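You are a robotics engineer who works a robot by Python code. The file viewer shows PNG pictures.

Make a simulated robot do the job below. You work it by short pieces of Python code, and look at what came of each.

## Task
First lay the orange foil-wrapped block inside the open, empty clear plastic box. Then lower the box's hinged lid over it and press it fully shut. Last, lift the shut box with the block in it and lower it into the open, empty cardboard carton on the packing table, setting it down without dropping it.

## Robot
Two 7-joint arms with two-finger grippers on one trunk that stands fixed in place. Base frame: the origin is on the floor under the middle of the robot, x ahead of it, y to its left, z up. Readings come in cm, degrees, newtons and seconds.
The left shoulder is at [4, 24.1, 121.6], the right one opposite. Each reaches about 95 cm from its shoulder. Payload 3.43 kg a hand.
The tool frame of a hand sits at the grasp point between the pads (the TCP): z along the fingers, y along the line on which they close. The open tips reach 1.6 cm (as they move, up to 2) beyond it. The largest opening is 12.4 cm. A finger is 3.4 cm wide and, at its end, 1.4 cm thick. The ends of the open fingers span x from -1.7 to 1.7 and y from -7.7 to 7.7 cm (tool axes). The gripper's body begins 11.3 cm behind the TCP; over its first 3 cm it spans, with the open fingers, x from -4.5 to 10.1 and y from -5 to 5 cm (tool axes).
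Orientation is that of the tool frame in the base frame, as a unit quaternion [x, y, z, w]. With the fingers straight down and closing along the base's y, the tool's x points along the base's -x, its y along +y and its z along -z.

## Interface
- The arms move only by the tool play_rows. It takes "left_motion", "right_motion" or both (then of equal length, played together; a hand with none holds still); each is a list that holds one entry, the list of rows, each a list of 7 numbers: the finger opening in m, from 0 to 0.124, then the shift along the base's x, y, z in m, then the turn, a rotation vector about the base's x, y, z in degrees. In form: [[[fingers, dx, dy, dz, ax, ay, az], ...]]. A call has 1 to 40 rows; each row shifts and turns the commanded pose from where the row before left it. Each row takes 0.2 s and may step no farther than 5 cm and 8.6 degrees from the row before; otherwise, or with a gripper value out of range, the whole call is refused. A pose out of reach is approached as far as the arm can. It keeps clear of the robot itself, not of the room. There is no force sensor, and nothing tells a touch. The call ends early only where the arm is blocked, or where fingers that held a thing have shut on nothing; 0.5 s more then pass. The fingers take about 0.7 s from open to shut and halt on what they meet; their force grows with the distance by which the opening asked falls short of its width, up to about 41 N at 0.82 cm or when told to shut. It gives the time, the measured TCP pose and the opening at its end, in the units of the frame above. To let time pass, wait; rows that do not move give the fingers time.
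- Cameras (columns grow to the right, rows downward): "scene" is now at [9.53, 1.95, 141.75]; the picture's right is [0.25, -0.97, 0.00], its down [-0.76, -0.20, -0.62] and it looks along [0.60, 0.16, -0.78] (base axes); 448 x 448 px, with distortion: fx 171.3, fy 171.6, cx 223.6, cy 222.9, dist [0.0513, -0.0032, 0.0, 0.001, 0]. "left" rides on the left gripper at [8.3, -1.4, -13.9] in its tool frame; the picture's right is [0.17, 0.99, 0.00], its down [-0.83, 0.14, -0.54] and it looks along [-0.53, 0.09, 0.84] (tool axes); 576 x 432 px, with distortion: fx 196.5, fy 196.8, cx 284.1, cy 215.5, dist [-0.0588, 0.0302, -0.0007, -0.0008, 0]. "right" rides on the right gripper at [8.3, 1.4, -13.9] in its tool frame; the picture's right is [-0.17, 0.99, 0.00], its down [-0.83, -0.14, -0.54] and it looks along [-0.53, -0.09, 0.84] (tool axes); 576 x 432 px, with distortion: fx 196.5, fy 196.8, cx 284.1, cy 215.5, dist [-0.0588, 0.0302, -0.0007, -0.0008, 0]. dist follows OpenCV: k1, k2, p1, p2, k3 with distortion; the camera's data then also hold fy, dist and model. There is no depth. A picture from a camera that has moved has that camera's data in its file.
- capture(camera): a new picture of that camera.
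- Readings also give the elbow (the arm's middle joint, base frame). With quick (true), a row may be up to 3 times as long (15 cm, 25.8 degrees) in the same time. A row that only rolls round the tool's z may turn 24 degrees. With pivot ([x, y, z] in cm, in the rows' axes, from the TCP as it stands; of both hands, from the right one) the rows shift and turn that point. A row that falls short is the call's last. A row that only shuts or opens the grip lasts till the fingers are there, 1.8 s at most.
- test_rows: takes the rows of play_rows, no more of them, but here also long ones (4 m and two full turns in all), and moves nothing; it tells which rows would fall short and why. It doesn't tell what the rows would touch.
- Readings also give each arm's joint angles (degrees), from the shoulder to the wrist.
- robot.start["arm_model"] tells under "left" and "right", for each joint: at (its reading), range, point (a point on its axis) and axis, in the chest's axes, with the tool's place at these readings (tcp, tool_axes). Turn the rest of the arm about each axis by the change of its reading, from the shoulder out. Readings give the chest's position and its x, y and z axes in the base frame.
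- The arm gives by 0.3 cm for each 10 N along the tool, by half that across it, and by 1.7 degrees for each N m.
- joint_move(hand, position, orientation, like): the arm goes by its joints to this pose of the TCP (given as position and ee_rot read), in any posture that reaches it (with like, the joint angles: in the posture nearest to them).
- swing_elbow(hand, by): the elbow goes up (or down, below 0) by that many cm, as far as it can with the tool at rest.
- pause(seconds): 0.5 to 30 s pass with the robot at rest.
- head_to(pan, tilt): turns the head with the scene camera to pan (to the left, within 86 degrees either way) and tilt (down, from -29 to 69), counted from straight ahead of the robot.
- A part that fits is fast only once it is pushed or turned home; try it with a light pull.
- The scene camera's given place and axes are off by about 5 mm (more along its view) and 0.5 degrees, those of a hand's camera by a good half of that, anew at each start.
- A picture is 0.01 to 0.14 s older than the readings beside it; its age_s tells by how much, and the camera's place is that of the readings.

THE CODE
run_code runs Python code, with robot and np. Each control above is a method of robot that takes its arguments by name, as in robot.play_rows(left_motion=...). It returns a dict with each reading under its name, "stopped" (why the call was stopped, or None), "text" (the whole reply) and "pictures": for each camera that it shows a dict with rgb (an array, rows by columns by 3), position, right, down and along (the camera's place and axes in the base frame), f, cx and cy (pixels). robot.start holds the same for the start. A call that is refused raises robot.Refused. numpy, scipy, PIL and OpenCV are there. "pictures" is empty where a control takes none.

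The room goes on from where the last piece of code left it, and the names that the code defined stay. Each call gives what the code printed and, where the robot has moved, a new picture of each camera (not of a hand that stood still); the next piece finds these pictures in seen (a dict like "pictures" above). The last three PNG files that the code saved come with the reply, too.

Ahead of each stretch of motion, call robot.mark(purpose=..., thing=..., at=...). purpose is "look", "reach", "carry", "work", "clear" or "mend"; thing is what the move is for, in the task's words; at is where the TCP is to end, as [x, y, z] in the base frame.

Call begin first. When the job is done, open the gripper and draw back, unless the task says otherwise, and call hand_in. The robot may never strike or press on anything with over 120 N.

Request:
begin()

```text
The code runs in /workdir/runs/start0.
t: 0.0
left_position: [35.86, 21.07, 116.84]
left_ee_rot: [-0.029, 1.0, 0.0, 0.0]
left_opening: 12.41
left_joint angles: [107.7, 52.3, -73.3, 125.6, -114.3, 137.4, -149.5]
left_elbow: [27.38, 51.09, 129.87]
right_position: [39.96, -11.6, 110.79]
right_ee_rot: [-0.027, 1.0, 0.001, 0.001]
right_opening: 12.43
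right_joint angles: [102.4, 37.2, -80.4, 120.0, -115.7, 123.7, -141.1]
right_elbow: [34.19, -44.05, 128.69]
chest position: [-0.02, -0.06, 121.64]
chest axes: [[1.0, 0.0, 0.0], [0.0, 1.0, 0.0], [0.0, 0.0, 1.0]]
head pan, tilt: [14.6, 51.5]
at 0 s; pictures: scene, right, left
```

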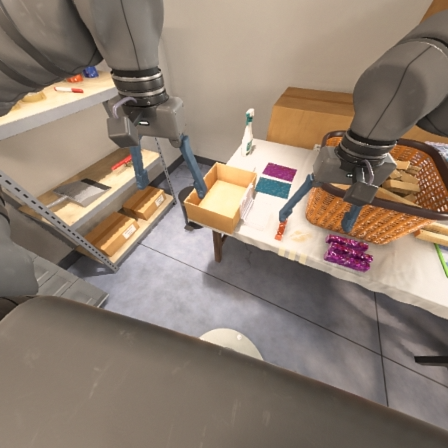

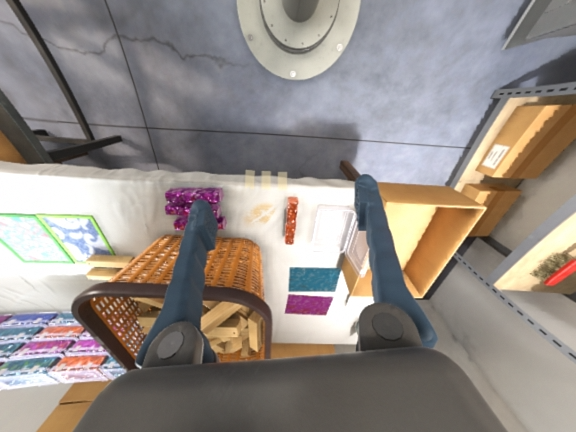

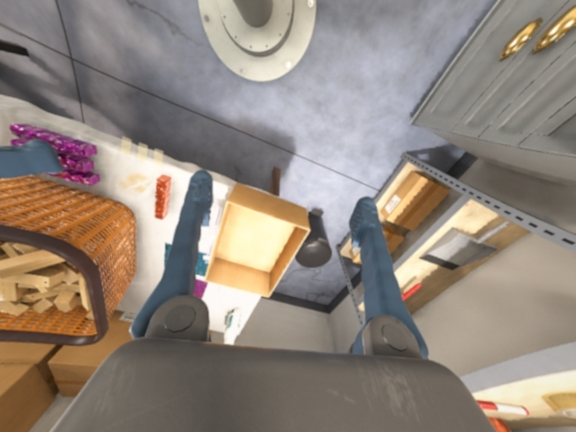

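```python
import cv2
from PIL import Image
print(robot.start.keys())
P=robot.start['pictures']
for k,v in P.items():
    print(k,{a:b for a,b in v.items() if a!='rgb'})
print(robot.start['arm_model'])
def crop(pic,box,s,name,grid=10):
    x0,y0,x1,y1=box
    im=pic['rgb'][y0:y1,x0:x1]
    im=cv2.resize(im,None,fx=s,fy=s,interpolation=cv2.INTER_CUBIC).copy()
    if grid:
        for x in range((x0//grid+1)*grid,x1,grid):
            X=int((x-x0+.5)*s); cv2.line(im,(X,0),(X,8),(255,255,0),1); cv2.putText(im,str(x),(X-10,20),0,0.35,(255,0,0),1)
        for y in range((y0//grid+1)*grid,y1,grid):
            Y=int((y-y0+.5)*s); cv2.line(im,(0,Y),(8,Y),(255,255,0),1); cv2.putText(im,str(y),(10,Y+4),0,0.35,(255,0,0),1)
    Image.fromarray(im).save(name)
crop(P['scene'],(180,150,320,270),7,'a.png')
crop(P['right'],(260,170,420,320),6,'b.png')
crop(P['left'],(140,160,320,310),6,'c.png')
```

```text
dict_keys(['stopped', 'text', 't', 'left_position', 'left_ee_rot', 'left_opening', 'left_joint angles', 'left_elbow', 'right_position', 'right_ee_rot', 'right_opening', 'right_joint angles', 'right_elbow', 'chest position', 'chest axes', 'head pan, tilt', 'pictures', 'arm_model'])
scene {'position': array([  9.53,   1.95, 141.75]), 'right': array([ 0.2517, -0.9678,  0.    ]), 'down': array([-0.7577, -0.1971, -0.6222]), 'along': array([ 0.6021,  0.1566, -0.7829]), 'f': 171.3, 'cx': 223.6, 'cy': 222.9, 'fy': 171.6, 'dist': array([ 0.0513, -0.0032,  0.    ,  0.001 ,  0.    ]), 'model': 'radial', 'age_s': 0.125}
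right {'position': array([ 31.51, -10.65, 124.64]), 'right': array([1.101e-01, 9.939e-01, 4.000e-04]), 'down': array([ 0.8385, -0.0931,  0.5369]), 'along': array([ 0.5336, -0.0588, -0.8437]), 'f': 196.5, 'cx': 284.1, 'cy': 215.5, 'fy': 196.8, 'dist': array([-0.0588,  0.0302, -0.0007, -0.0008,  0.    ]), 'model': 'radial', 'age_s': 0.119}
left {'position': array([ 27.52,  19.25, 130.87]), 'right': array([-0.221 ,  0.9753,  0.0016]), 'down': array([0.8214, 0.1852, 0.5394]), 'along': array([ 0.5258,  0.1206, -0.842 ]), 'f': 196.5, 'cx': 284.1, 'cy': 215.5, 'fy': 196.8, 'dist': array([-0.0588,  0.0302, -0.0007, -0.0008,  0.    ]), 'model': 'radial', 'age_s': 0.132}
{'left': {'at': [107.7, 52.34, -73.29, 125.58, -114.28, 137.45, -149.51], 'range': [[-66.0, 170.0], [-23.0, 147.0], [-147.0, 147.0], [2.0, 144.0], [-164.0, 164.0], [-164.0, 164.0], [-172.0, 172.0]], 'point': [[4.0, 16.84, 0.0], [4.0, 24.13, 0.0], [10.4, 32.82, 2.04], [27.3, 51.29, 8.38], [31.83, 42.27, 12.99], [35.85, 21.08, 19.82], [35.85, 21.08, 14.32]], 'axis': [[0.0, -1.0, 0.0], [-0.3041, 0.0, 0.9526], [-0.5821, -0.7916, -0.1858], [0.5081, -0.1757, -0.8432], [-0.1777, 0.9366, -0.3022], [0.3955, 0.7704, 0.5], [0.0004, 0.0, 1.0]], 'slides': [False, False, False, False, False, False, False], 'tcp': [35.84, 21.08, -4.68], 'tool_axes': [[-0.9983, -0.058, 0.0004], [-0.058, 0.9983, 0.0], [-0.0004, 0.0, -1.0]]}, 'right': {'at': [102.41, 37.16, -80.37, 119.96, -115.68, 123.68, -141.12], 'range': [[-66.0, 170.0], [-23.0, 147.0], [-147.0, 147.0], [2.0, 144.0], [-164.0, 164.0], [-164.0, 164.0], [-172.0, 172.0]], 'point': [[4.0, -16.83, 0.0], [4.0, -24.12, 0.0], [12.55, -30.76, 1.88], [34.21, -43.8, 7.18], [38.07, -33.75, 9.88], [39.97, -11.52, 13.65], [39.96, -11.51, 8.15]], 'axis': [[0.0, -1.0, 0.0], [0.2149, 0.0, -0.9766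], [0.7783, -0.6041, 0.1713], [-0.3105, -0.1333, 0.9412], [0.0841, 0.9824, 0.1668], [-0.5804, 0.6436, -0.499], [-0.0006, 0.0013, -1.0]], 'slides': [False, False, False, False, False, False, False], 'tcp': [39.95, -11.49, -10.85], 'tool_axes': [[-0.9985, -0.0554, 0.0005], [-0.0554, 0.9985, 0.0013], [-0.0006, 0.0013, -1.0]]}}
at 0 s; pictures: a.png, b.png, c.png
```

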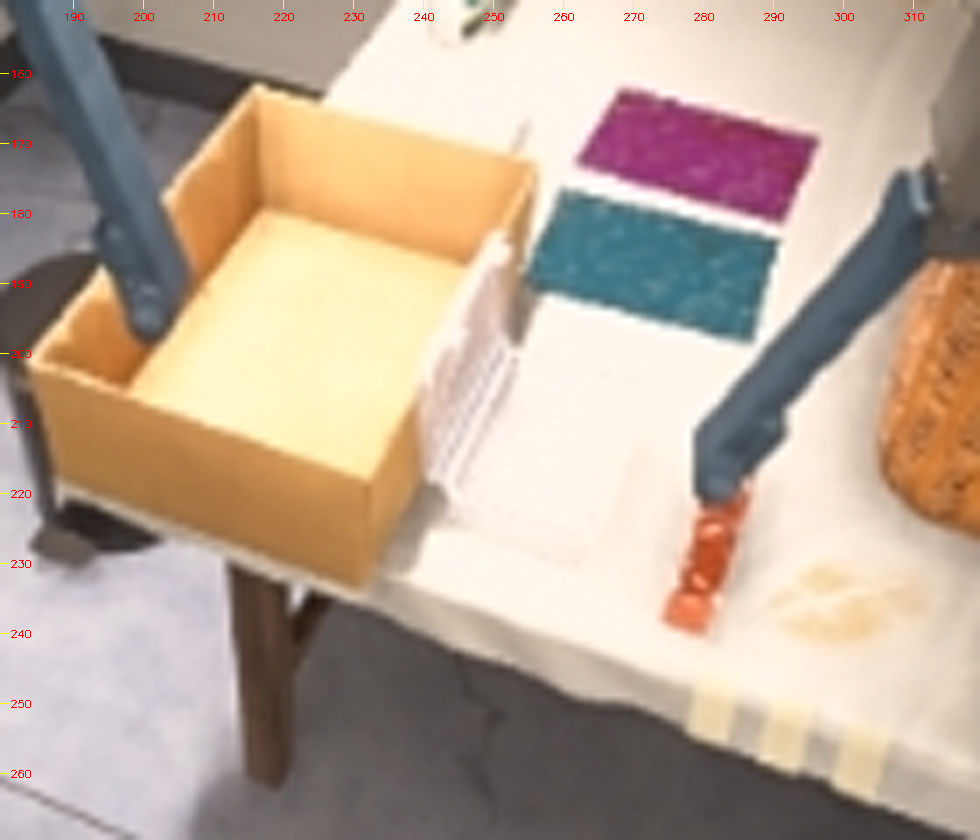

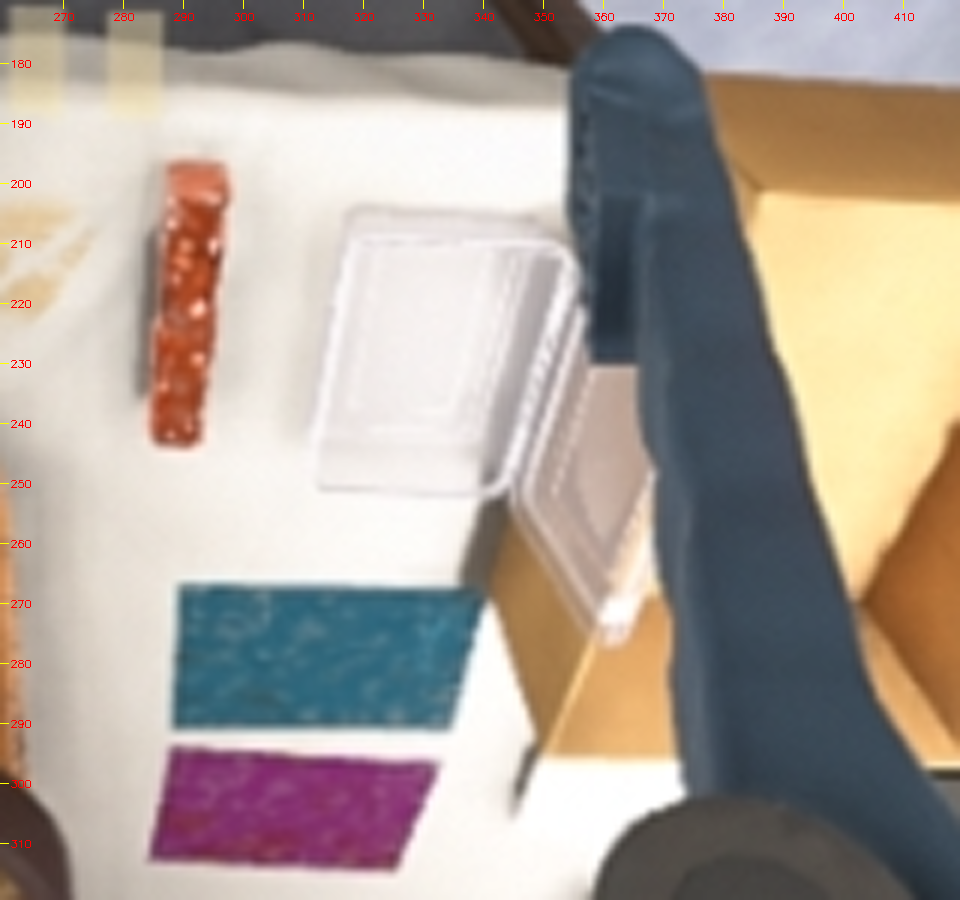

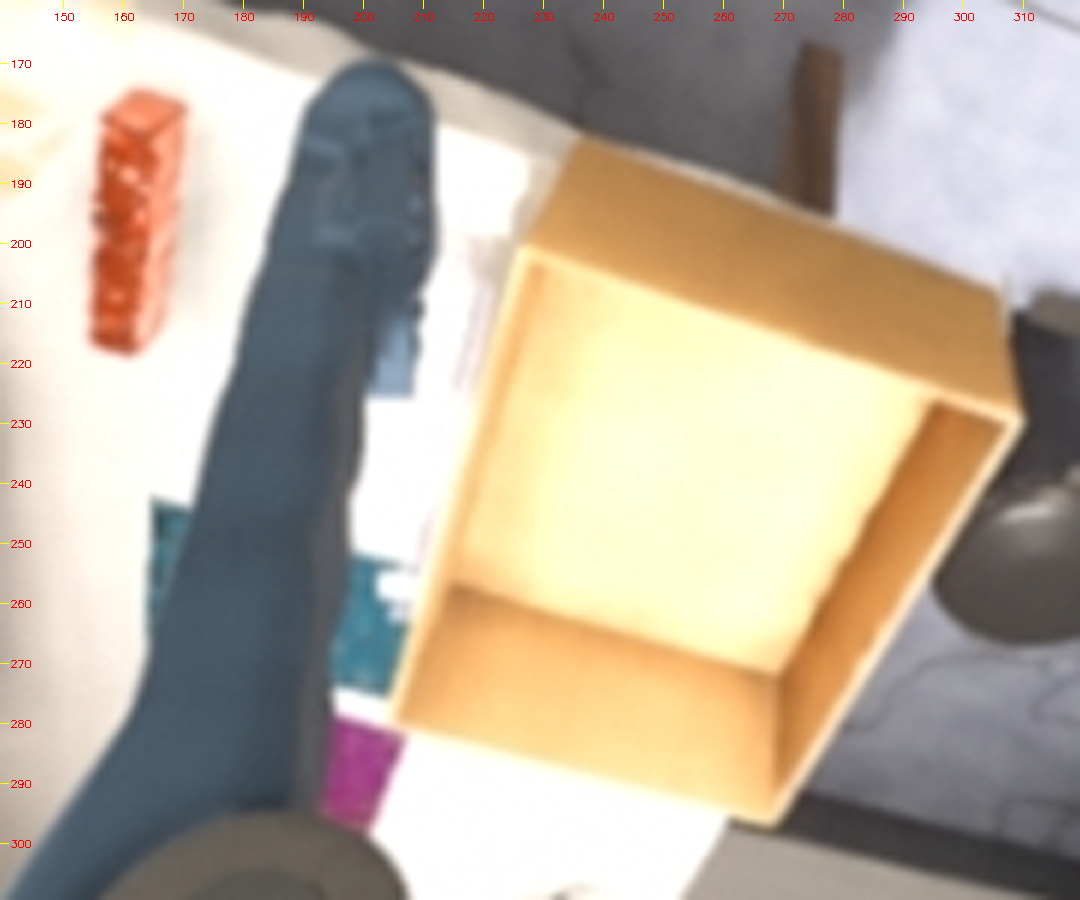

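```python
from scipy.spatial.transform import Rotation as Rot
def KD(p): return np.array([[p['f'],0,p['cx']],[0,p['fy'],p['cy']],[0,0,1.]]),np.array(p['dist'],float)
def RM(p): return np.stack([p['right'],p['down'],p['along']],1)
def ray(p,uv):
    K,D=KD(p)
    n=cv2.undistortPointsIter(np.array([[uv]],float),K,D,None,None,(3,100,1e-9))[0,0]
    d=RM(p)@np.array([n[0],n[1],1.]); return np.array(p['position'],float),d/np.linalg.norm(d)
def proj(p,X):
    X=np.atleast_2d(np.array(X,float)); K,D=KD(p)
    c=(X-p['position'])@RM(p)
    return cv2.projectPoints(c,np.zeros(3),np.zeros(3),K,D)[0][:,0]
def onz(p,uv,z):
    o,d=ray(p,uv); return o+d*(z-o[2])/d[2]
def tri(*obs):
    A=np.zeros((3,3));b=np.zeros(3)
    for p,uv in obs:
        o,d=ray(p,uv);M=np.eye(3)-np.outer(d,d);A+=M;b+=M@o
    X=np.linalg.solve(A,b)
    return X.round(2),[ (proj(p,X)[0]-uv).round(1).tolist() for p,uv in obs]
S,R_,L=P['scene'],P['right'],P['left']
print('teal near right',tri((S,(287,198.3)),(R_,(289,266.8)),(L,(164.5,242))))
print('teal far right',tri((S,(290.7,183.7)),(R_,(288,291))))
print('teal far left',tri((S,(259.7,176.3)),(R_,(334.5,291.3))))
print('purple near right',tri((S,(291.5,181.3)),(R_,(287.7,293.7))))
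print('purple far right',tri((S,(296.5,169.3)),(R_,(284.3,312.5))))
print('purple far left',tri((S,(267.7,162)),(R_,(325.5,314.5))))
print('purple near left',tri((S,(261.7,173)),(R_,(332.7,296.5)),(L,(207,282))))
print('carton near right top',tri((S,(232.3,218)),(L,(226.3,200.7))))
print('carton near left top',tri((S,(183.5,201.3)),(L,(309.7,229.7))))
print('carton far left top',tri((S,(216,162)),(L,(268.3,297))))
print('carton far right top',tri((S,(256,173)),(L,(204.5,280)),(R_,(350,295.5))))
print('carton near right bot',tri((S,(232,233.5)),(L,(236,181.7))))
print('carton near left bot',tri((S,(187.7,218)),(L,(306.5,208.3))))
print('block near bot R',tri((S,(280,240)),(R_,(287.5,196.3)),(L,(162,174))))
print('block near bot L',tri((S,(274.5,238.7)),(R_,(297,196.5)),(L,(170.5,177))))
print('block near top R',tri((S,(281.5,236)),(R_,(287,202.5)),(L,(156.5,179))))
print('block near top L',tri((S,(275.5,234)),(R_,(297,202.7)),(L,(164.5,182))))
print('block far top R',tri((R_,(284.5,243.5)),(L,(154.3,217))))
print('block far top L',tri((R_,(293,243.7)),(L,(162,219))))
print('lid far tip',tri((S,(251.3,183)),(R_,(361,276)),(L,(203,256))))
```

```text
teal near right (array([ 84.91, -14.43,  75.17]), [[-0.0, 1.9], [0.9, 0.3], [-1.0, 2.2]])
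teal far right (array([103.89, -16.92,  71.65]), [[-0.2, 0.7], [0.1, 1.0]])
teal far left (array([104.91,   2.76,  72.89]), [[-0.2, 0.8], [0.1, 1.2]])
purple near right (array([105.56, -17.2 ,  72.03]), [[-0.2, 1.0], [0.1, 1.5]])
purple far right (array([123.12, -20.74,  69.84]), [[-0.4, 0.6], [-0.2, 1.0]])
purple far left (array([126.03,  -0.54,  70.68]), [[-0.3, 0.7], [-0.1, 1.1]])
purple near left (array([104.97,   1.74,  74.91]), [[-0.0, 1.6], [0.5, 0.4], [-0.4, 1.8]])
carton near right top (array([53.82, 10.12, 87.83]), [[-0.8, 1.0], [-1.3, 1.6]])
carton near left top (array([57.06, 32.72, 88.81]), [[-0.8, 0.6], [-1.2, 1.0]])
carton far left top (array([90.55, 27.55, 87.83]), [[-0.3, 1.1], [-0.5, 1.7]])
carton far right top (array([88.32,  4.52, 86.24]), [[0.4, 1.4], [-0.1, 1.7], [0.8, 0.2]])
carton near right bot (array([53.55, 10.02, 76.89]), [[-1.3, 1.2], [-1.9, 1.9]])
carton near left bot (array([57.18, 32.94, 77.32]), [[-0.9, 0.6], [-1.3, 0.9]])
block near bot R (array([ 56.47, -12.13,  75.51]), [[-0.1, 1.6], [1.1, 0.2], [-1.1, 1.9]])
block near bot L (array([56.82, -9.63, 75.42]), [[-0.2, 1.2], [0.6, 0.0], [-0.9, 1.5]])
block near top R (array([ 56.96, -12.28,  78.17]), [[0.4, 1.5], [1.4, 0.1], [-0.8, 1.7]])
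block near top L (array([56.98, -9.61, 78.8 ]), [[0.5, 1.4], [1.5, 0.2], [-0.5, 1.5]])
block far top R (array([ 71.28, -14.92,  77.48]), [[-0.0, -1.0], [-0.3, 0.9]])
block far top L (array([ 71.31, -12.27,  77.81]), [[-0.0, -1.1], [-0.3, 1.0]])
lid far tip (array([73.23,  5.18, 90.57]), [[0.4, 2.7], [1.7, -1.6], [-1.4, 5.1]])
at 0 s; pictures: none, as the robot has not moved
```

```python
def avg(cam,n=6):
    ps=[robot.capture(camera=cam)['pictures'][cam] for i in range(n)]
    p=dict(ps[-1]); p['f32']=np.mean([q['rgb'].astype(np.float32) for q in ps],0); p['rgb']=p['f32'].round().astype(np.uint8); return p
S0,R0,L0=avg('scene'),avg('right'),avg('left')
def crop(pic,box,s,name,grid=10,lo=0,hi=255,pts=None,lines=None):
    x0,y0,x1,y1=box
    im=pic.get('f32',pic['rgb'].astype(np.float32))[y0:y1,x0:x1]
    im=cv2.resize(im,None,fx=s,fy=s,interpolation=cv2.INTER_CUBIC)
    im=(np.clip((im-lo)/(hi-lo),0,1)*255).astype(np.uint8).copy()
    f=lambda uv:(int(round((uv[0]-x0+.5)*s)),int(round((uv[1]-y0+.5)*s)))
    if grid:
        for x in range((x0//grid+1)*grid,x1,grid):
            X=int((x-x0+.5)*s); cv2.line(im,(X,0),(X,8),(255,255,0),1); cv2.putText(im,str(x),(X-10,20),0,0.35,(255,0,0),1)
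        for y in range((y0//grid+1)*grid,y1,grid):
            Y=int((y-y0+.5)*s); cv2.line(im,(0,Y),(8,Y),(255,255,0),1); cv2.putText(im,str(y),(10,Y+4),0,0.35,(255,0,0),1)
    if pts is not None:
        for uv in proj(pic,pts): cv2.circle(im,f(uv),3,(0,200,0),-1)
    if lines is not None:
        for l in lines:
            l=np.array(l,float)
            for a,b in zip(l[:-1],l[1:]):
                uv=proj(pic,np.linspace(a,b,8))
                for u,v in zip(uv[:-1],uv[1:]): cv2.line(im,f(u),f(v),(0,190,0),1,cv2.LINE_AA)
    Image.fromarray(im).save(name)
crop(S0,(225,170,300,250),12,'a.png',lo=190,hi=255,grid=5)
crop(R0,(300,195,380,285),11,'b.png',lo=130,hi=255,grid=5)
crop(L0,(185,185,245,275),11,'c.png',lo=200,hi=255,grid=5)
```

```text
at 0 s; pictures: a.png, b.png, c.png
```

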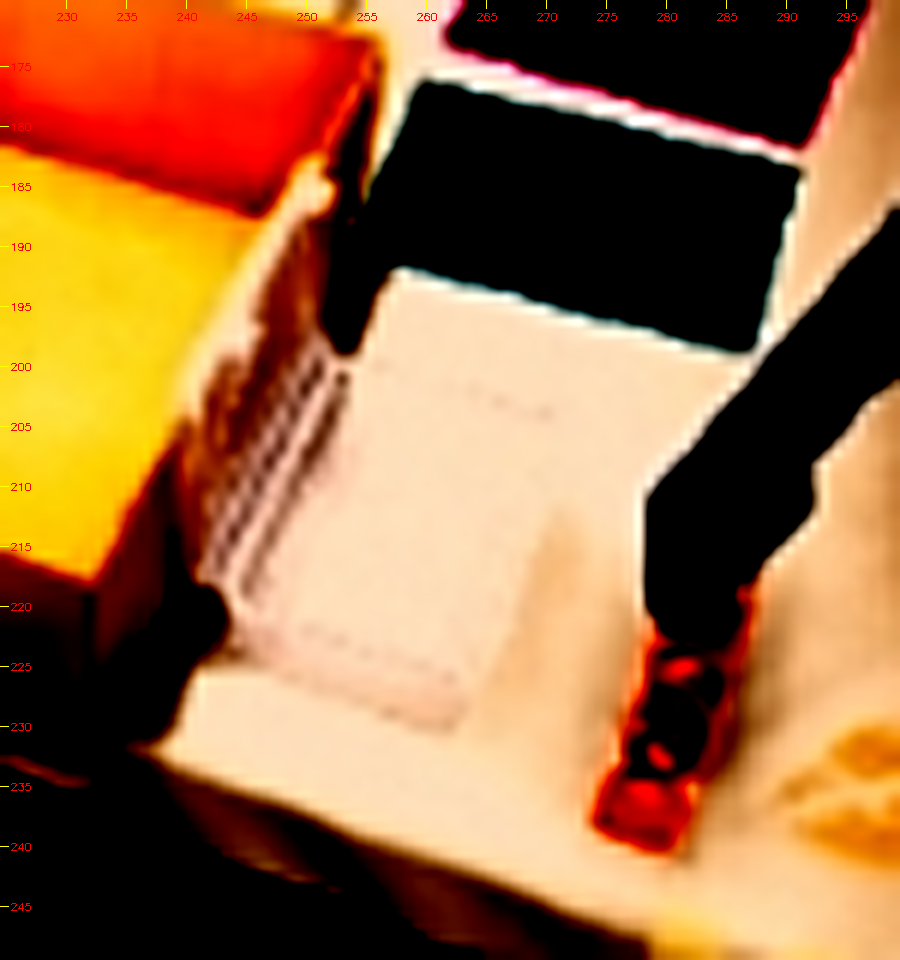

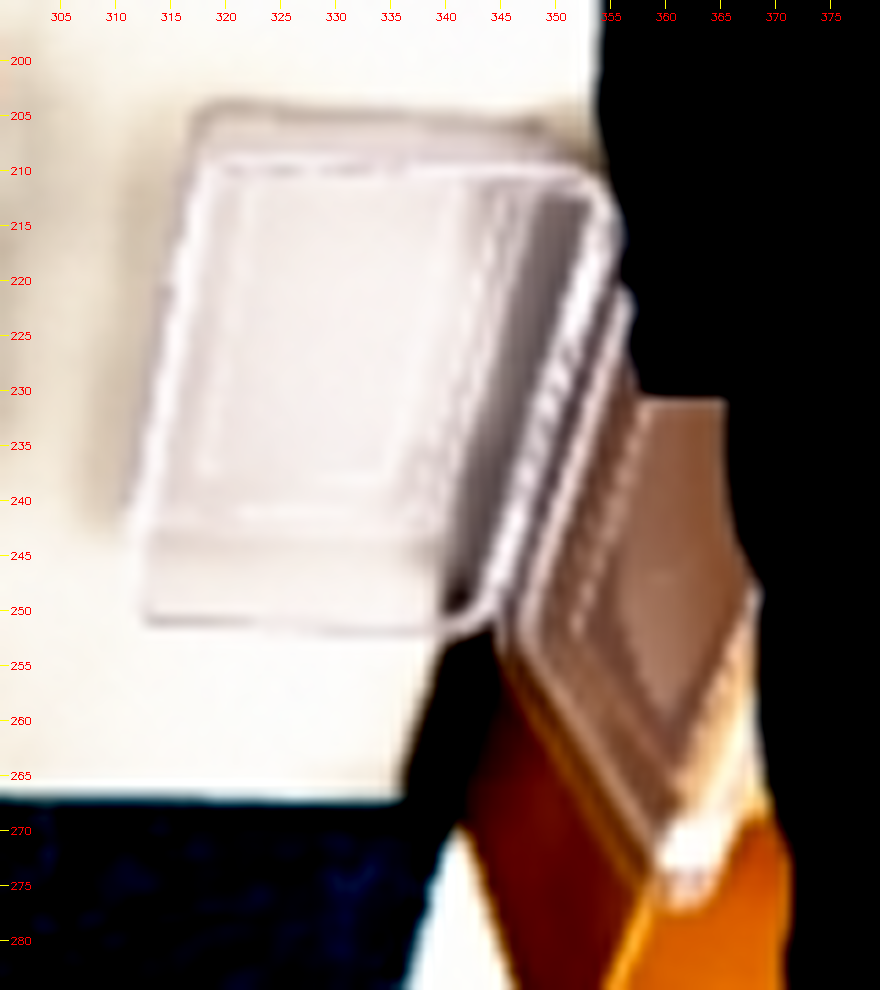

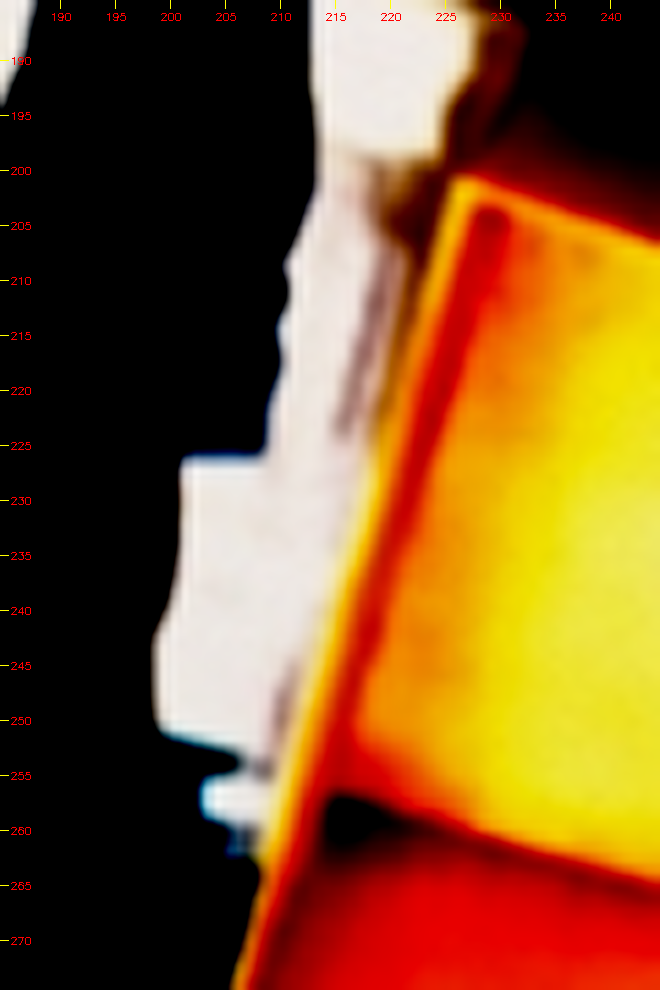

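```python
for z in (75.5,):
  for uv in [(317.3,203.7),(348.5,205.5),(339,245)]: print('bot',onz(R0,uv,z).round(1))
  for uv in [(263,230.5),(244,224.5)]: print('botS',onz(S0,uv,z).round(1))
for z in (78.5,79.5):
  for uv in [(317,208.5),(356,209),(343.5,252.3),(310.5,251)]: print('rim',onz(R0,uv,z).round(1))
def Rdown(yaw,pitch=0,roll=0):
    # fingers down, closing along y turned by yaw; pitch>0: fingertips point forward; roll>0: fingertips point to the left
    return Rot.from_euler('z',yaw,degrees=True)*Rot.from_euler('x',roll,degrees=True)*Rot.from_euler('y',-pitch,degrees=True)*Rot.from_quat([0,1,0,0])
cur={h:dict(p=np.array(robot.start[h+'_position'],float),R=Rot.from_quat(robot.start[h+'_ee_rot']),g=12.4) for h in('left','right')}
def rows_from(h,poses,c=None):
    c=c or cur[h]; p,R=c['p'],c['R']; rows=[]
    for q,Q,g in poses:
        rows.append([g/100]+list((np.array(q)-p)/100)+list((Q*R.inv()).as_rotvec(degrees=True))); p,R=np.array(q,float),Q
    return [[float(x) for x in r] for r in rows]
def test(h,poses):
    print(robot.test_rows(**{h+'_motion':[rows_from(h,poses)]})['text'])
test('right',[([62,-12,92],Rdown(-10),7),([64,-12.3,77.5],Rdown(-10),7),([64,-12.3,85],Rdown(-10),7),([66,0,85],Rdown(-10),7),([66,0,78],Rdown(-10),7),([66,0,95],Rdown(-10),7),([70,19,95],Rdown(-10),7),([70,19,78],Rdown(-10),7)])
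test('left',[([66,10,95],Rdown(-10),0),([66,10,90],Rdown(-10),0),([65,-4,82],Rdown(-10),0),([66,0,78],Rdown(-10),0),([66,0,95],Rdown(-10),7),([70,19,95],Rdown(-10),7),([70,19,78],Rdown(-10),7)])
```

```text
bot [59.7 -4.2 75.5]
bot [61.2  4.8 75.5]
bot [76.   2.7 75.5]
botS [60.7 -4.1 75.5]
botS [62.   5.3 75.5]
rim [59.4 -4.7 78.5]
rim [60.8  6.  78.5]
rim [76.6  3.4 78.5]
rim [74.8 -7.  78.5]
rim [58.8 -4.8 79.5]
rim [60.1  5.6 79.5]
rim [75.6  3.1 79.5]
rim [73.9 -7.1 79.5]
right hand would fall short: row 7, 8 (row 7: joint 7 at its end (1 is at the shoulder); short by 13.1 cm and 0.0 degrees; no clear posture reaches the last pose from here)
left hand would fall short: row 1, 4, 5, 6, 7 (row 1: joint 7 at its end (1 is at the shoulder); short by 0.8 cm and 0.0 degrees; another posture of the arm reaches the last pose)
at 0 s; pictures: scene
```

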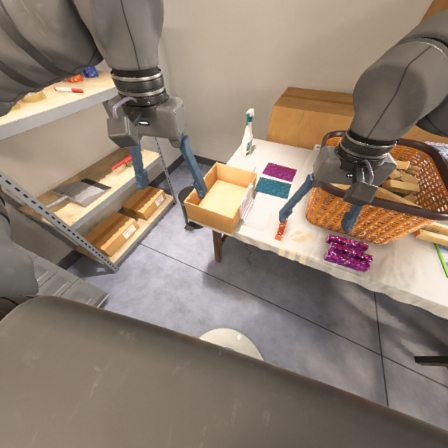

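```python
crop(S0,(265,120,405,245),7,'a.png')
crop(S0,(95,80,225,210),7,'b.png')
crop(L0,(0,100,300,400),3,'c.png',grid=20)
AM=robot.start['arm_model']; CH=np.array(robot.start['chest position'])
def fk(h,q,all=False):
    m=AM[h]; T=np.eye(4); pts=[]
    for i in range(7):
        a=np.array(m['axis'][i]);a=a/np.linalg.norm(a);p=np.array(m['point'][i]);
        pts.append(T[:3,:3]@p+T[:3,3]+CH)
        Rm=Rot.from_rotvec(a*np.radians(q[i]-m['at'][i])).as_matrix()
        M=np.eye(4);M[:3,:3]=Rm;M[:3,3]=p-Rm@p;T=T@M
    r=(T[:3,:3]@np.array(m['tcp'])+T[:3,3]+CH, Rot.from_matrix(T[:3,:3]@np.array(m['tool_axes']).T))
    return r+(np.array(pts),) if all else r
for pit in (15,20,25):
  print(pit)
  test('right',[([60,-12,92],Rdown(-10,pit),7),([64,-12.3,77.5],Rdown(-10,pit),7),([64,-12.3,85],Rdown(-10,pit),7),([67.5,-1,85],Rdown(-10,pit),7),([67.5,-1,77.5],Rdown(-10,pit),7),([64,-2,95],Rdown(-10,pit),7)])
  test('left',[([68,10,95],Rdown(-10,pit),0),([68,10,90],Rdown(-10,pit),0),([67,-5,82],Rdown(-10,pit),0),([67.5,-1,78],Rdown(-10,pit),0),([67,-1,95],Rdown(-10,pit),7),([71,19,95],Rdown(-10,pit),7),([71,19,78],Rdown(-10,pit),7)])
```

```text
15
every row is in reach
every row is in reach
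20
every row is in reach
every row is in reach
25
every row is in reach
every row is in reach
at 0 s; pictures: scene, a.png, b.png, c.png
```

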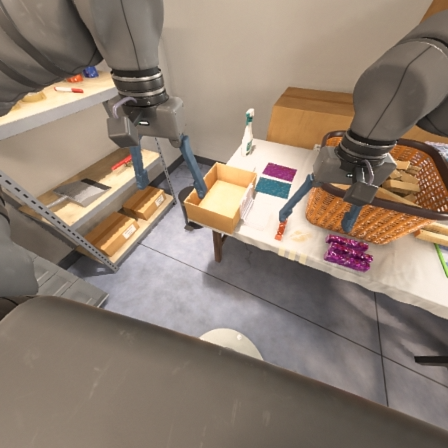

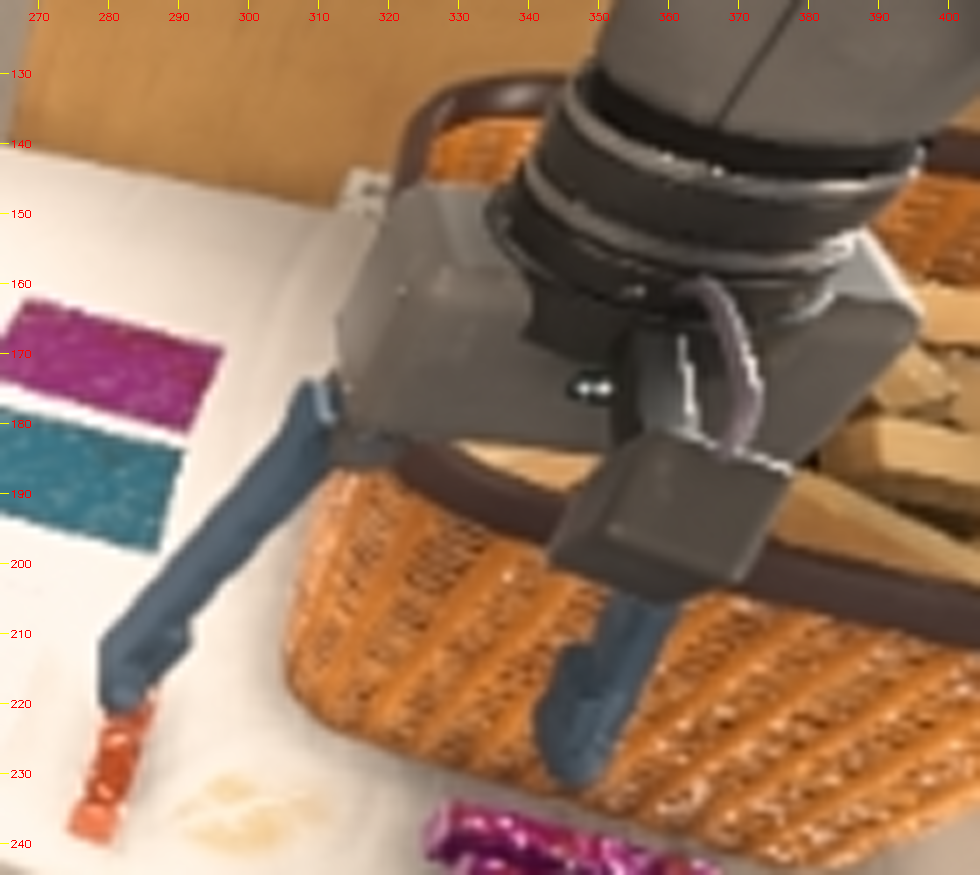

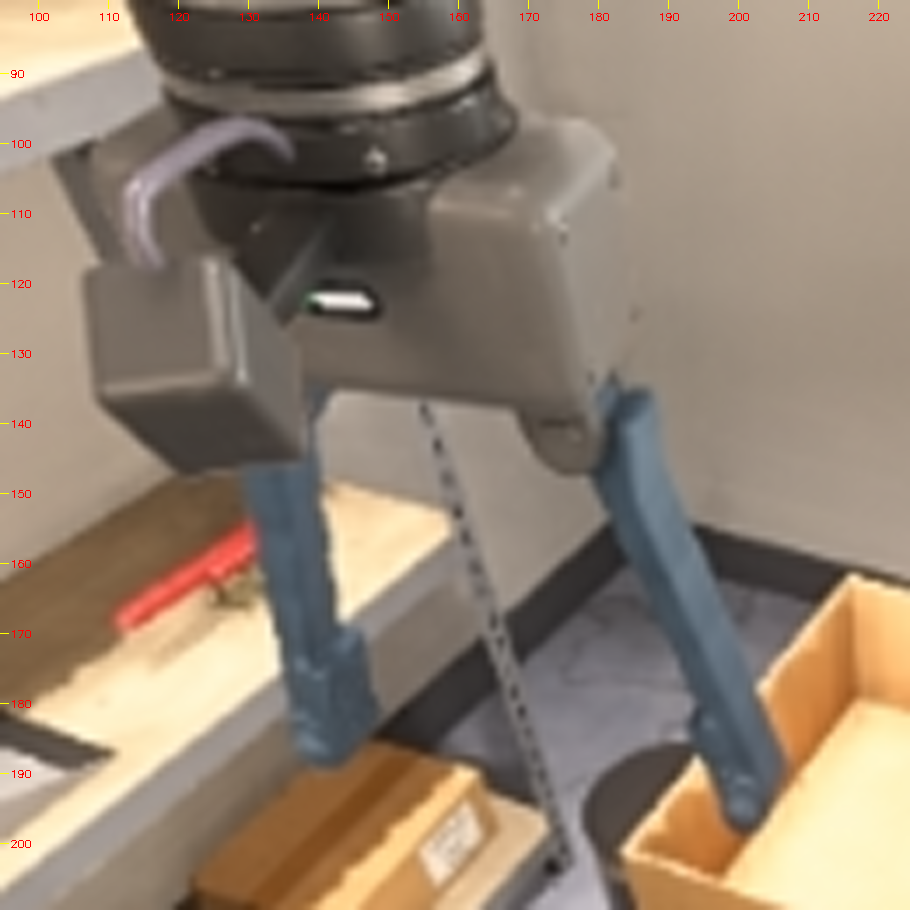

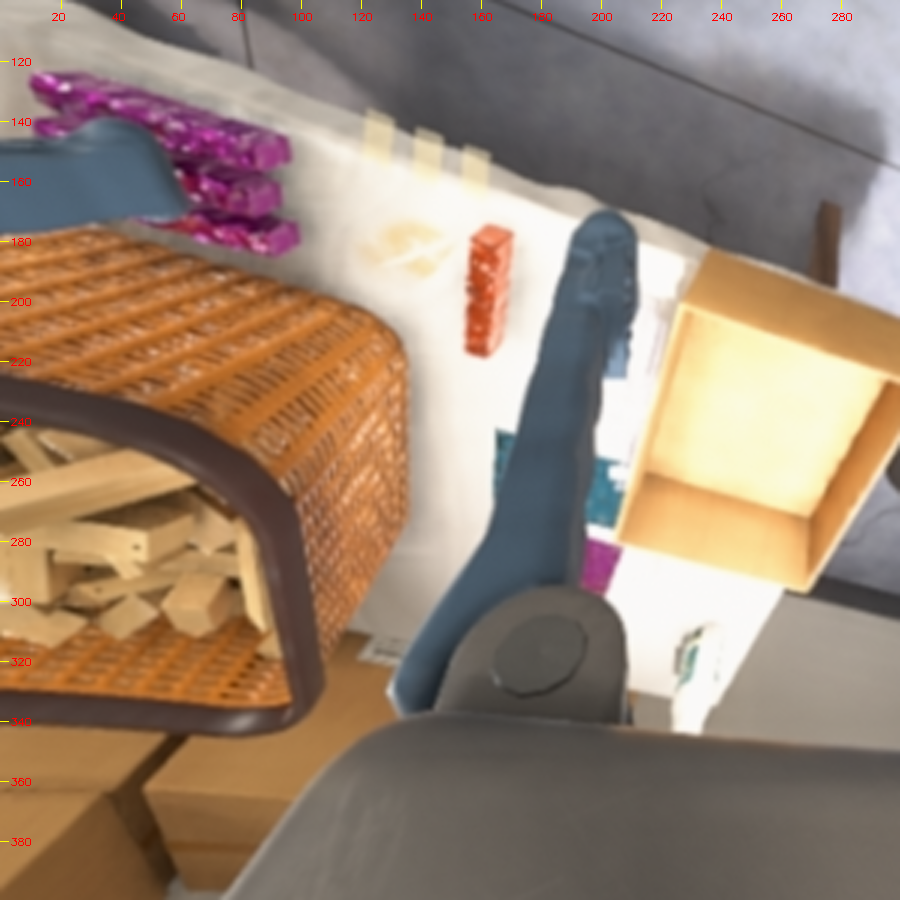

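```python
rimR=[(100,288),(150,288),(200,291),(235,293),(255,297),(266,306),(269,320),(268,340),(268,357),(80,300),(77,310),(100,340),(125,365)]
rimL=[(0,231),(30,236),(60,243),(80,253),(92,267),(98,290),(102,320),(100,335),(85,340),(40,339),(0,336)]
rimS=[(321,186),(335,194),(380,201),(405,207),(440,216),(322,143),(327,134),(340,132),(400,140)]
import itertools
def plotxy(sets,name,xr=(40,120),yr=(-70,40),s=8):
    im=np.full(((xr[1]-xr[0])*s,(yr[1]-yr[0])*s,3),255,np.uint8)
    f=lambda p:(int((yr[1]-p[1])*s),int((xr[1]-p[0])*s))
    for x in range(xr[0],xr[1],10): cv2.line(im,f((x,yr[0])),f((x,yr[1])),(220,220,220)); cv2.putText(im,str(x),f((x,yr[1])),0,.4,(0,0,0))
    for y in range(yr[0],yr[1],10): cv2.line(im,f((xr[0],y)),f((xr[1],y)),(220,220,220)); cv2.putText(im,str(y),f((xr[0]+1,y)),0,.4,(0,0,0))
    for pts,c in sets:
        for p in pts: cv2.circle(im,f(p),3,c,-1)
    Image.fromarray(im).save(name)
for z,n in ((96,'a'),(100,'b'),(104,'c')):
    plotxy([([onz(R0,u,z) for u in rimR],(255,0,0)),([onz(L0,u,z) for u in rimL],(0,160,0)),([onz(S0,u,z) for u in rimS],(0,0,255))],n+'.png',s=6)
```

```text
at 0 s; pictures: a.png, b.png, c.png
```

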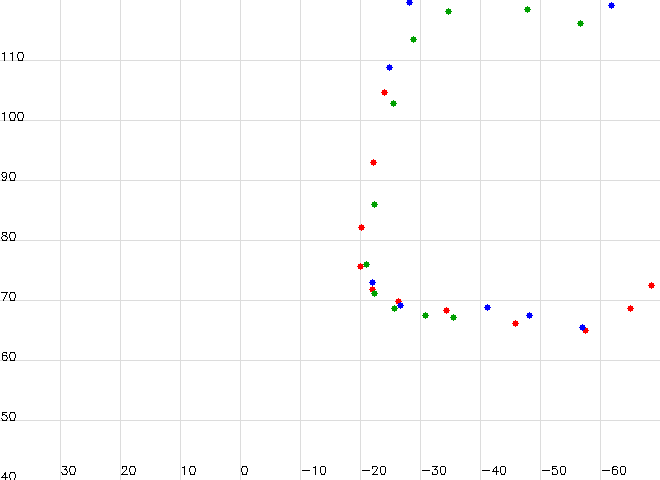

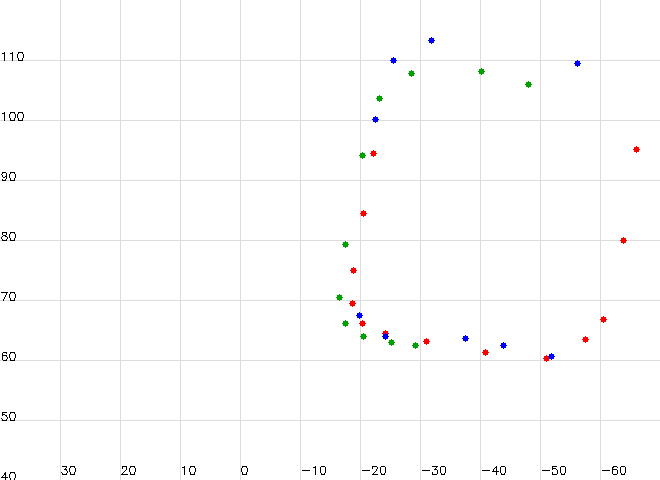

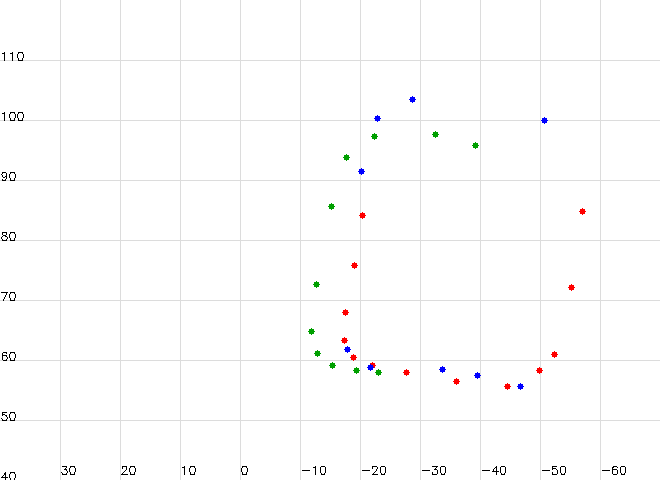

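```python
from scipy.spatial.transform import Slerp
from scipy.interpolate import CubicSpline, PchipInterpolator
def ease(n):
    t=np.arange(1,n+1)/n; return 0.5-0.5*np.cos(np.pi*t)
def bez(ctrl,s):
    c=[np.array(x,float) for x in ctrl]
    while len(c)>1: c=[a*(1-s)+b*s for a,b in zip(c[:-1],c[1:])]
    return c[0]
def seg(c,p,R=None,g=None,n=8,via=(),gspan=(0,1),rspan=(0,1)):
    R=c['R'] if R is None else R; g=c['g'] if g is None else g
    sl=Slerp([0,1],Rot.concatenate([c['R'],R])); out=[]
    for s in ease(n):
        sg=np.clip((s-gspan[0])/(gspan[1]-gspan[0]),0,1); sr=np.clip((s-rspan[0])/(rspan[1]-rspan[0]),0,1)
        out.append((bez([c['p'],*via,p],s),sl(sr),c['g']+(g-c['g'])*sg))
    return out
def endof(poses): return dict(p=np.array(poses[-1][0],float),R=poses[-1][1],g=poses[-1][2])
last={}
def play(**kw):
    n=max(len(v) for v in kw.values())
    kw={h:list(v)+[v[-1]]*(n-len(v)) for h,v in kw.items()}
    r=robot.play_rows(**{h+'_motion':[rows_from(h,v)] for h,v in kw.items()})
    global last; last=r
    print('stopped:',r['stopped'],'t',r['t'])
    for h,v in kw.items():
        cur[h]=endof(v)
        print(h,'cmd',cur[h]['p'].round(2),'meas',r[h+'_position'],'rot err',(Rot.from_quat(r[h+'_ee_rot'])*cur[h]['R'].inv()).as_rotvec(degrees=True).round(2),'open',r[h+'_opening'],'q',r[h+'_joint angles'],'elbow',r[h+'_elbow'])
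    if r['stopped']: print(r['text'])
    return r
pre=np.array([60.9,-11.75,86.3])
ps=seg(cur['right'],pre,Rdown(-10,20),6.0,n=13,via=[(55,-11,104)])
print(np.abs(np.array(rows_from('right',ps))[:,1:4]).max(), np.linalg.norm(np.array(rows_from('right',ps))[:,1:4],axis=1).max())
test('right',ps)
robot.mark(purpose='reach',thing='orange foil-wrapped block',at=pre.tolist())
r=play(right=ps)
```

```text
0.03169505562805867 0.03883949587723763
every row is in reach
stopped: None t 3.1
right cmd [ 60.9  -11.75  86.3 ] meas [60.88, -11.6, 86.32] rot err [-0.2   0.37  0.06] open 6.08 q [78.2, 28.8, -93.1, 94.1, -148.6, 93.5, -128.4] elbow [36.88, -38.96, 114.59]
at 3 s; pictures: scene, right
```

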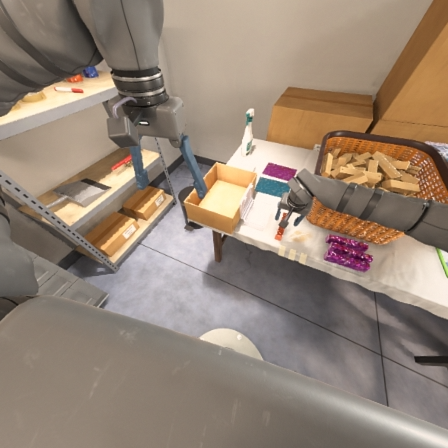

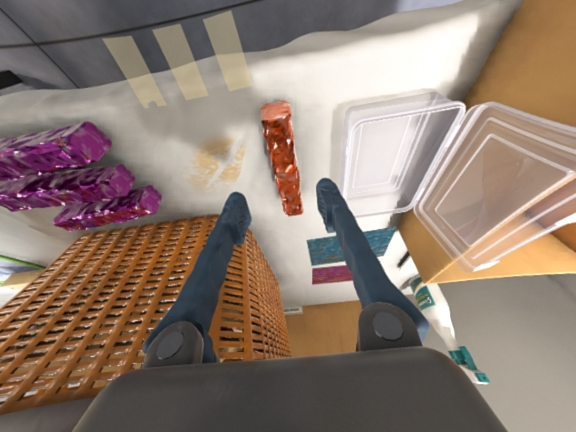

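```python
R1=avg('right'); S1=avg('scene'); L1=avg('left'); st1=last
crop(R1,(235,90,345,225),8,'a.png',grid=5)
crop(R1,(325,80,480,235),7,'b.png',lo=80,hi=255)
crop(R1,(400,90,576,290),6,'c.png',lo=40,hi=255)
```

```text
at 3 s; pictures: a.png, b.png, c.png
```

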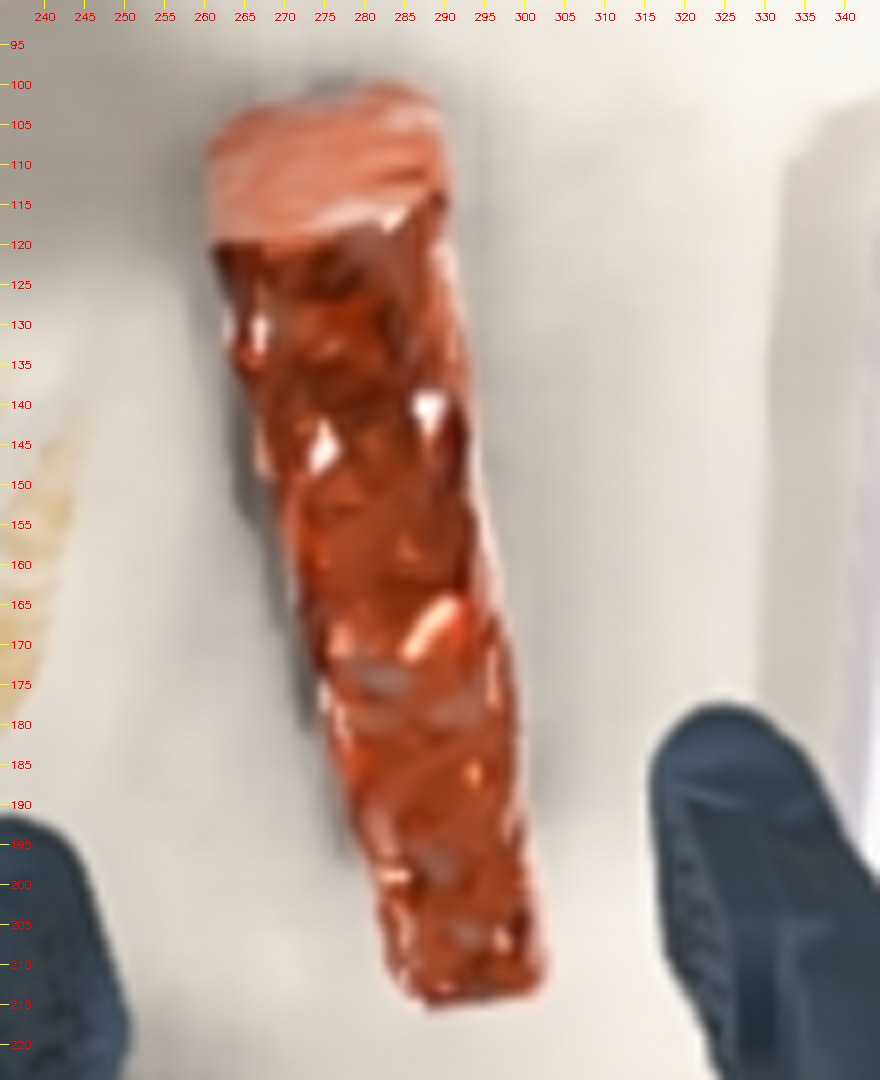

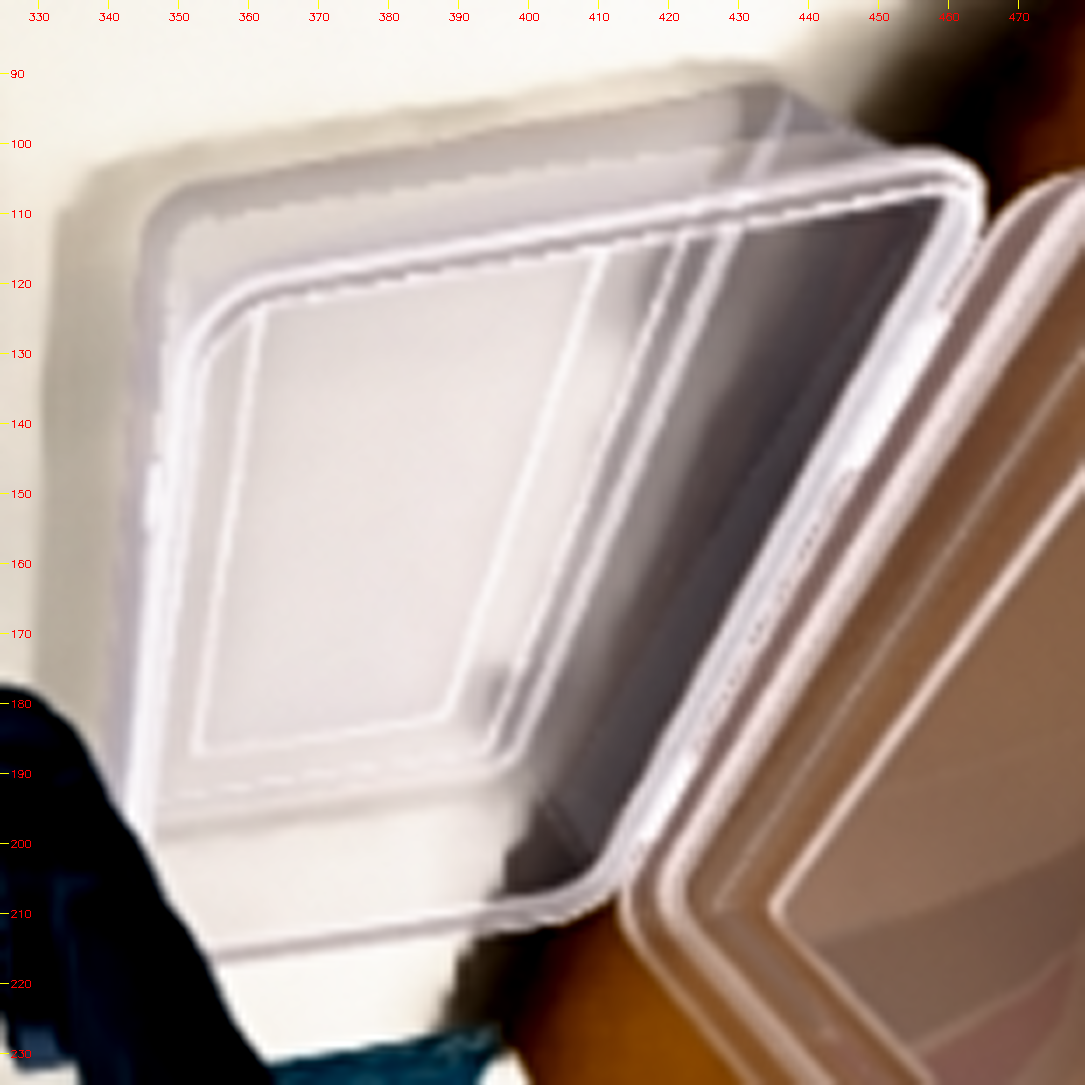

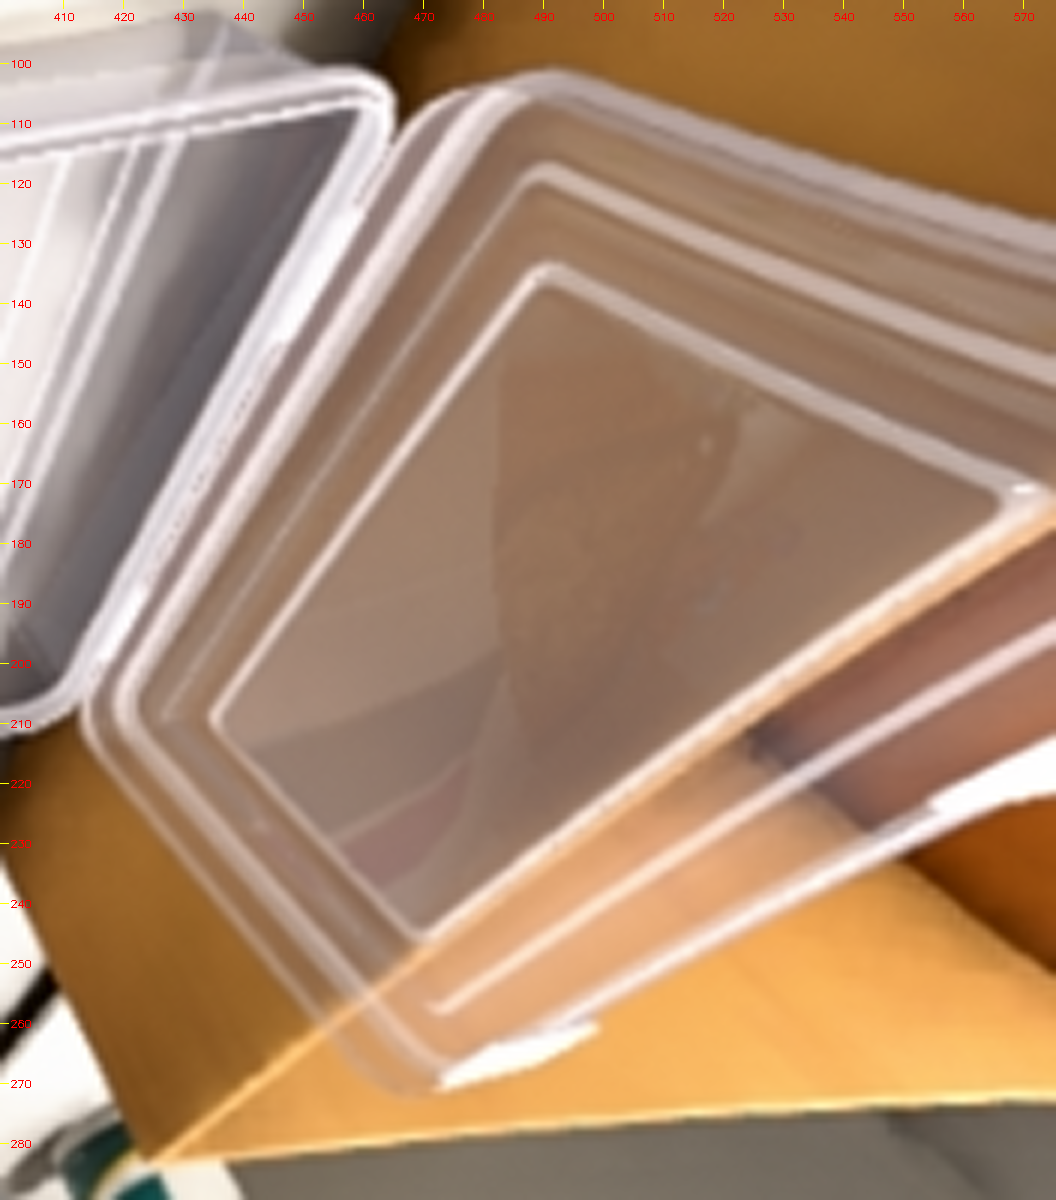

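```python
crop(R1,(295,215,445,300),7,'a.png',grid=5)
crop(R1,(95,0,275,120),6,'b.png')
crop(R0,(235,160,305,250),10,'c.png',grid=5)
print(tri((R0,(289,266.8)),(R1,(306.5,239.5))))
print(tri((R0,(350,295.5)),(R1,(424,283))))
print('block far',tri((R0,(288.7,243.7)),(R1,(293.5,214.8))))
print('block near top',tri((R0,(292,202.6)),(R1,(276,118))))
print('block near bot',tri((R0,(292.2,196.3)),(R1,(274.5,101.5))))
```

```text
(array([ 85.11, -14.55,  74.92]), [[0.6, 0.2], [-1.1, -0.2]])
(array([87.07,  4.06, 86.96]), [[0.2, -0.1], [-0.5, 0.2]])
block far (array([ 70.88, -13.44,  78.81]), [[0.4, 0.3], [-1.0, -0.4]])
block near top (array([ 58.56, -11.31,  75.24]), [[0.2, -0.4], [-0.2, 1.1]])
block near bot (array([ 57.63, -11.09,  73.22]), [[0.2, -0.2], [-0.3, 0.7]])
at 3 s; pictures: a.png, b.png, c.png
```

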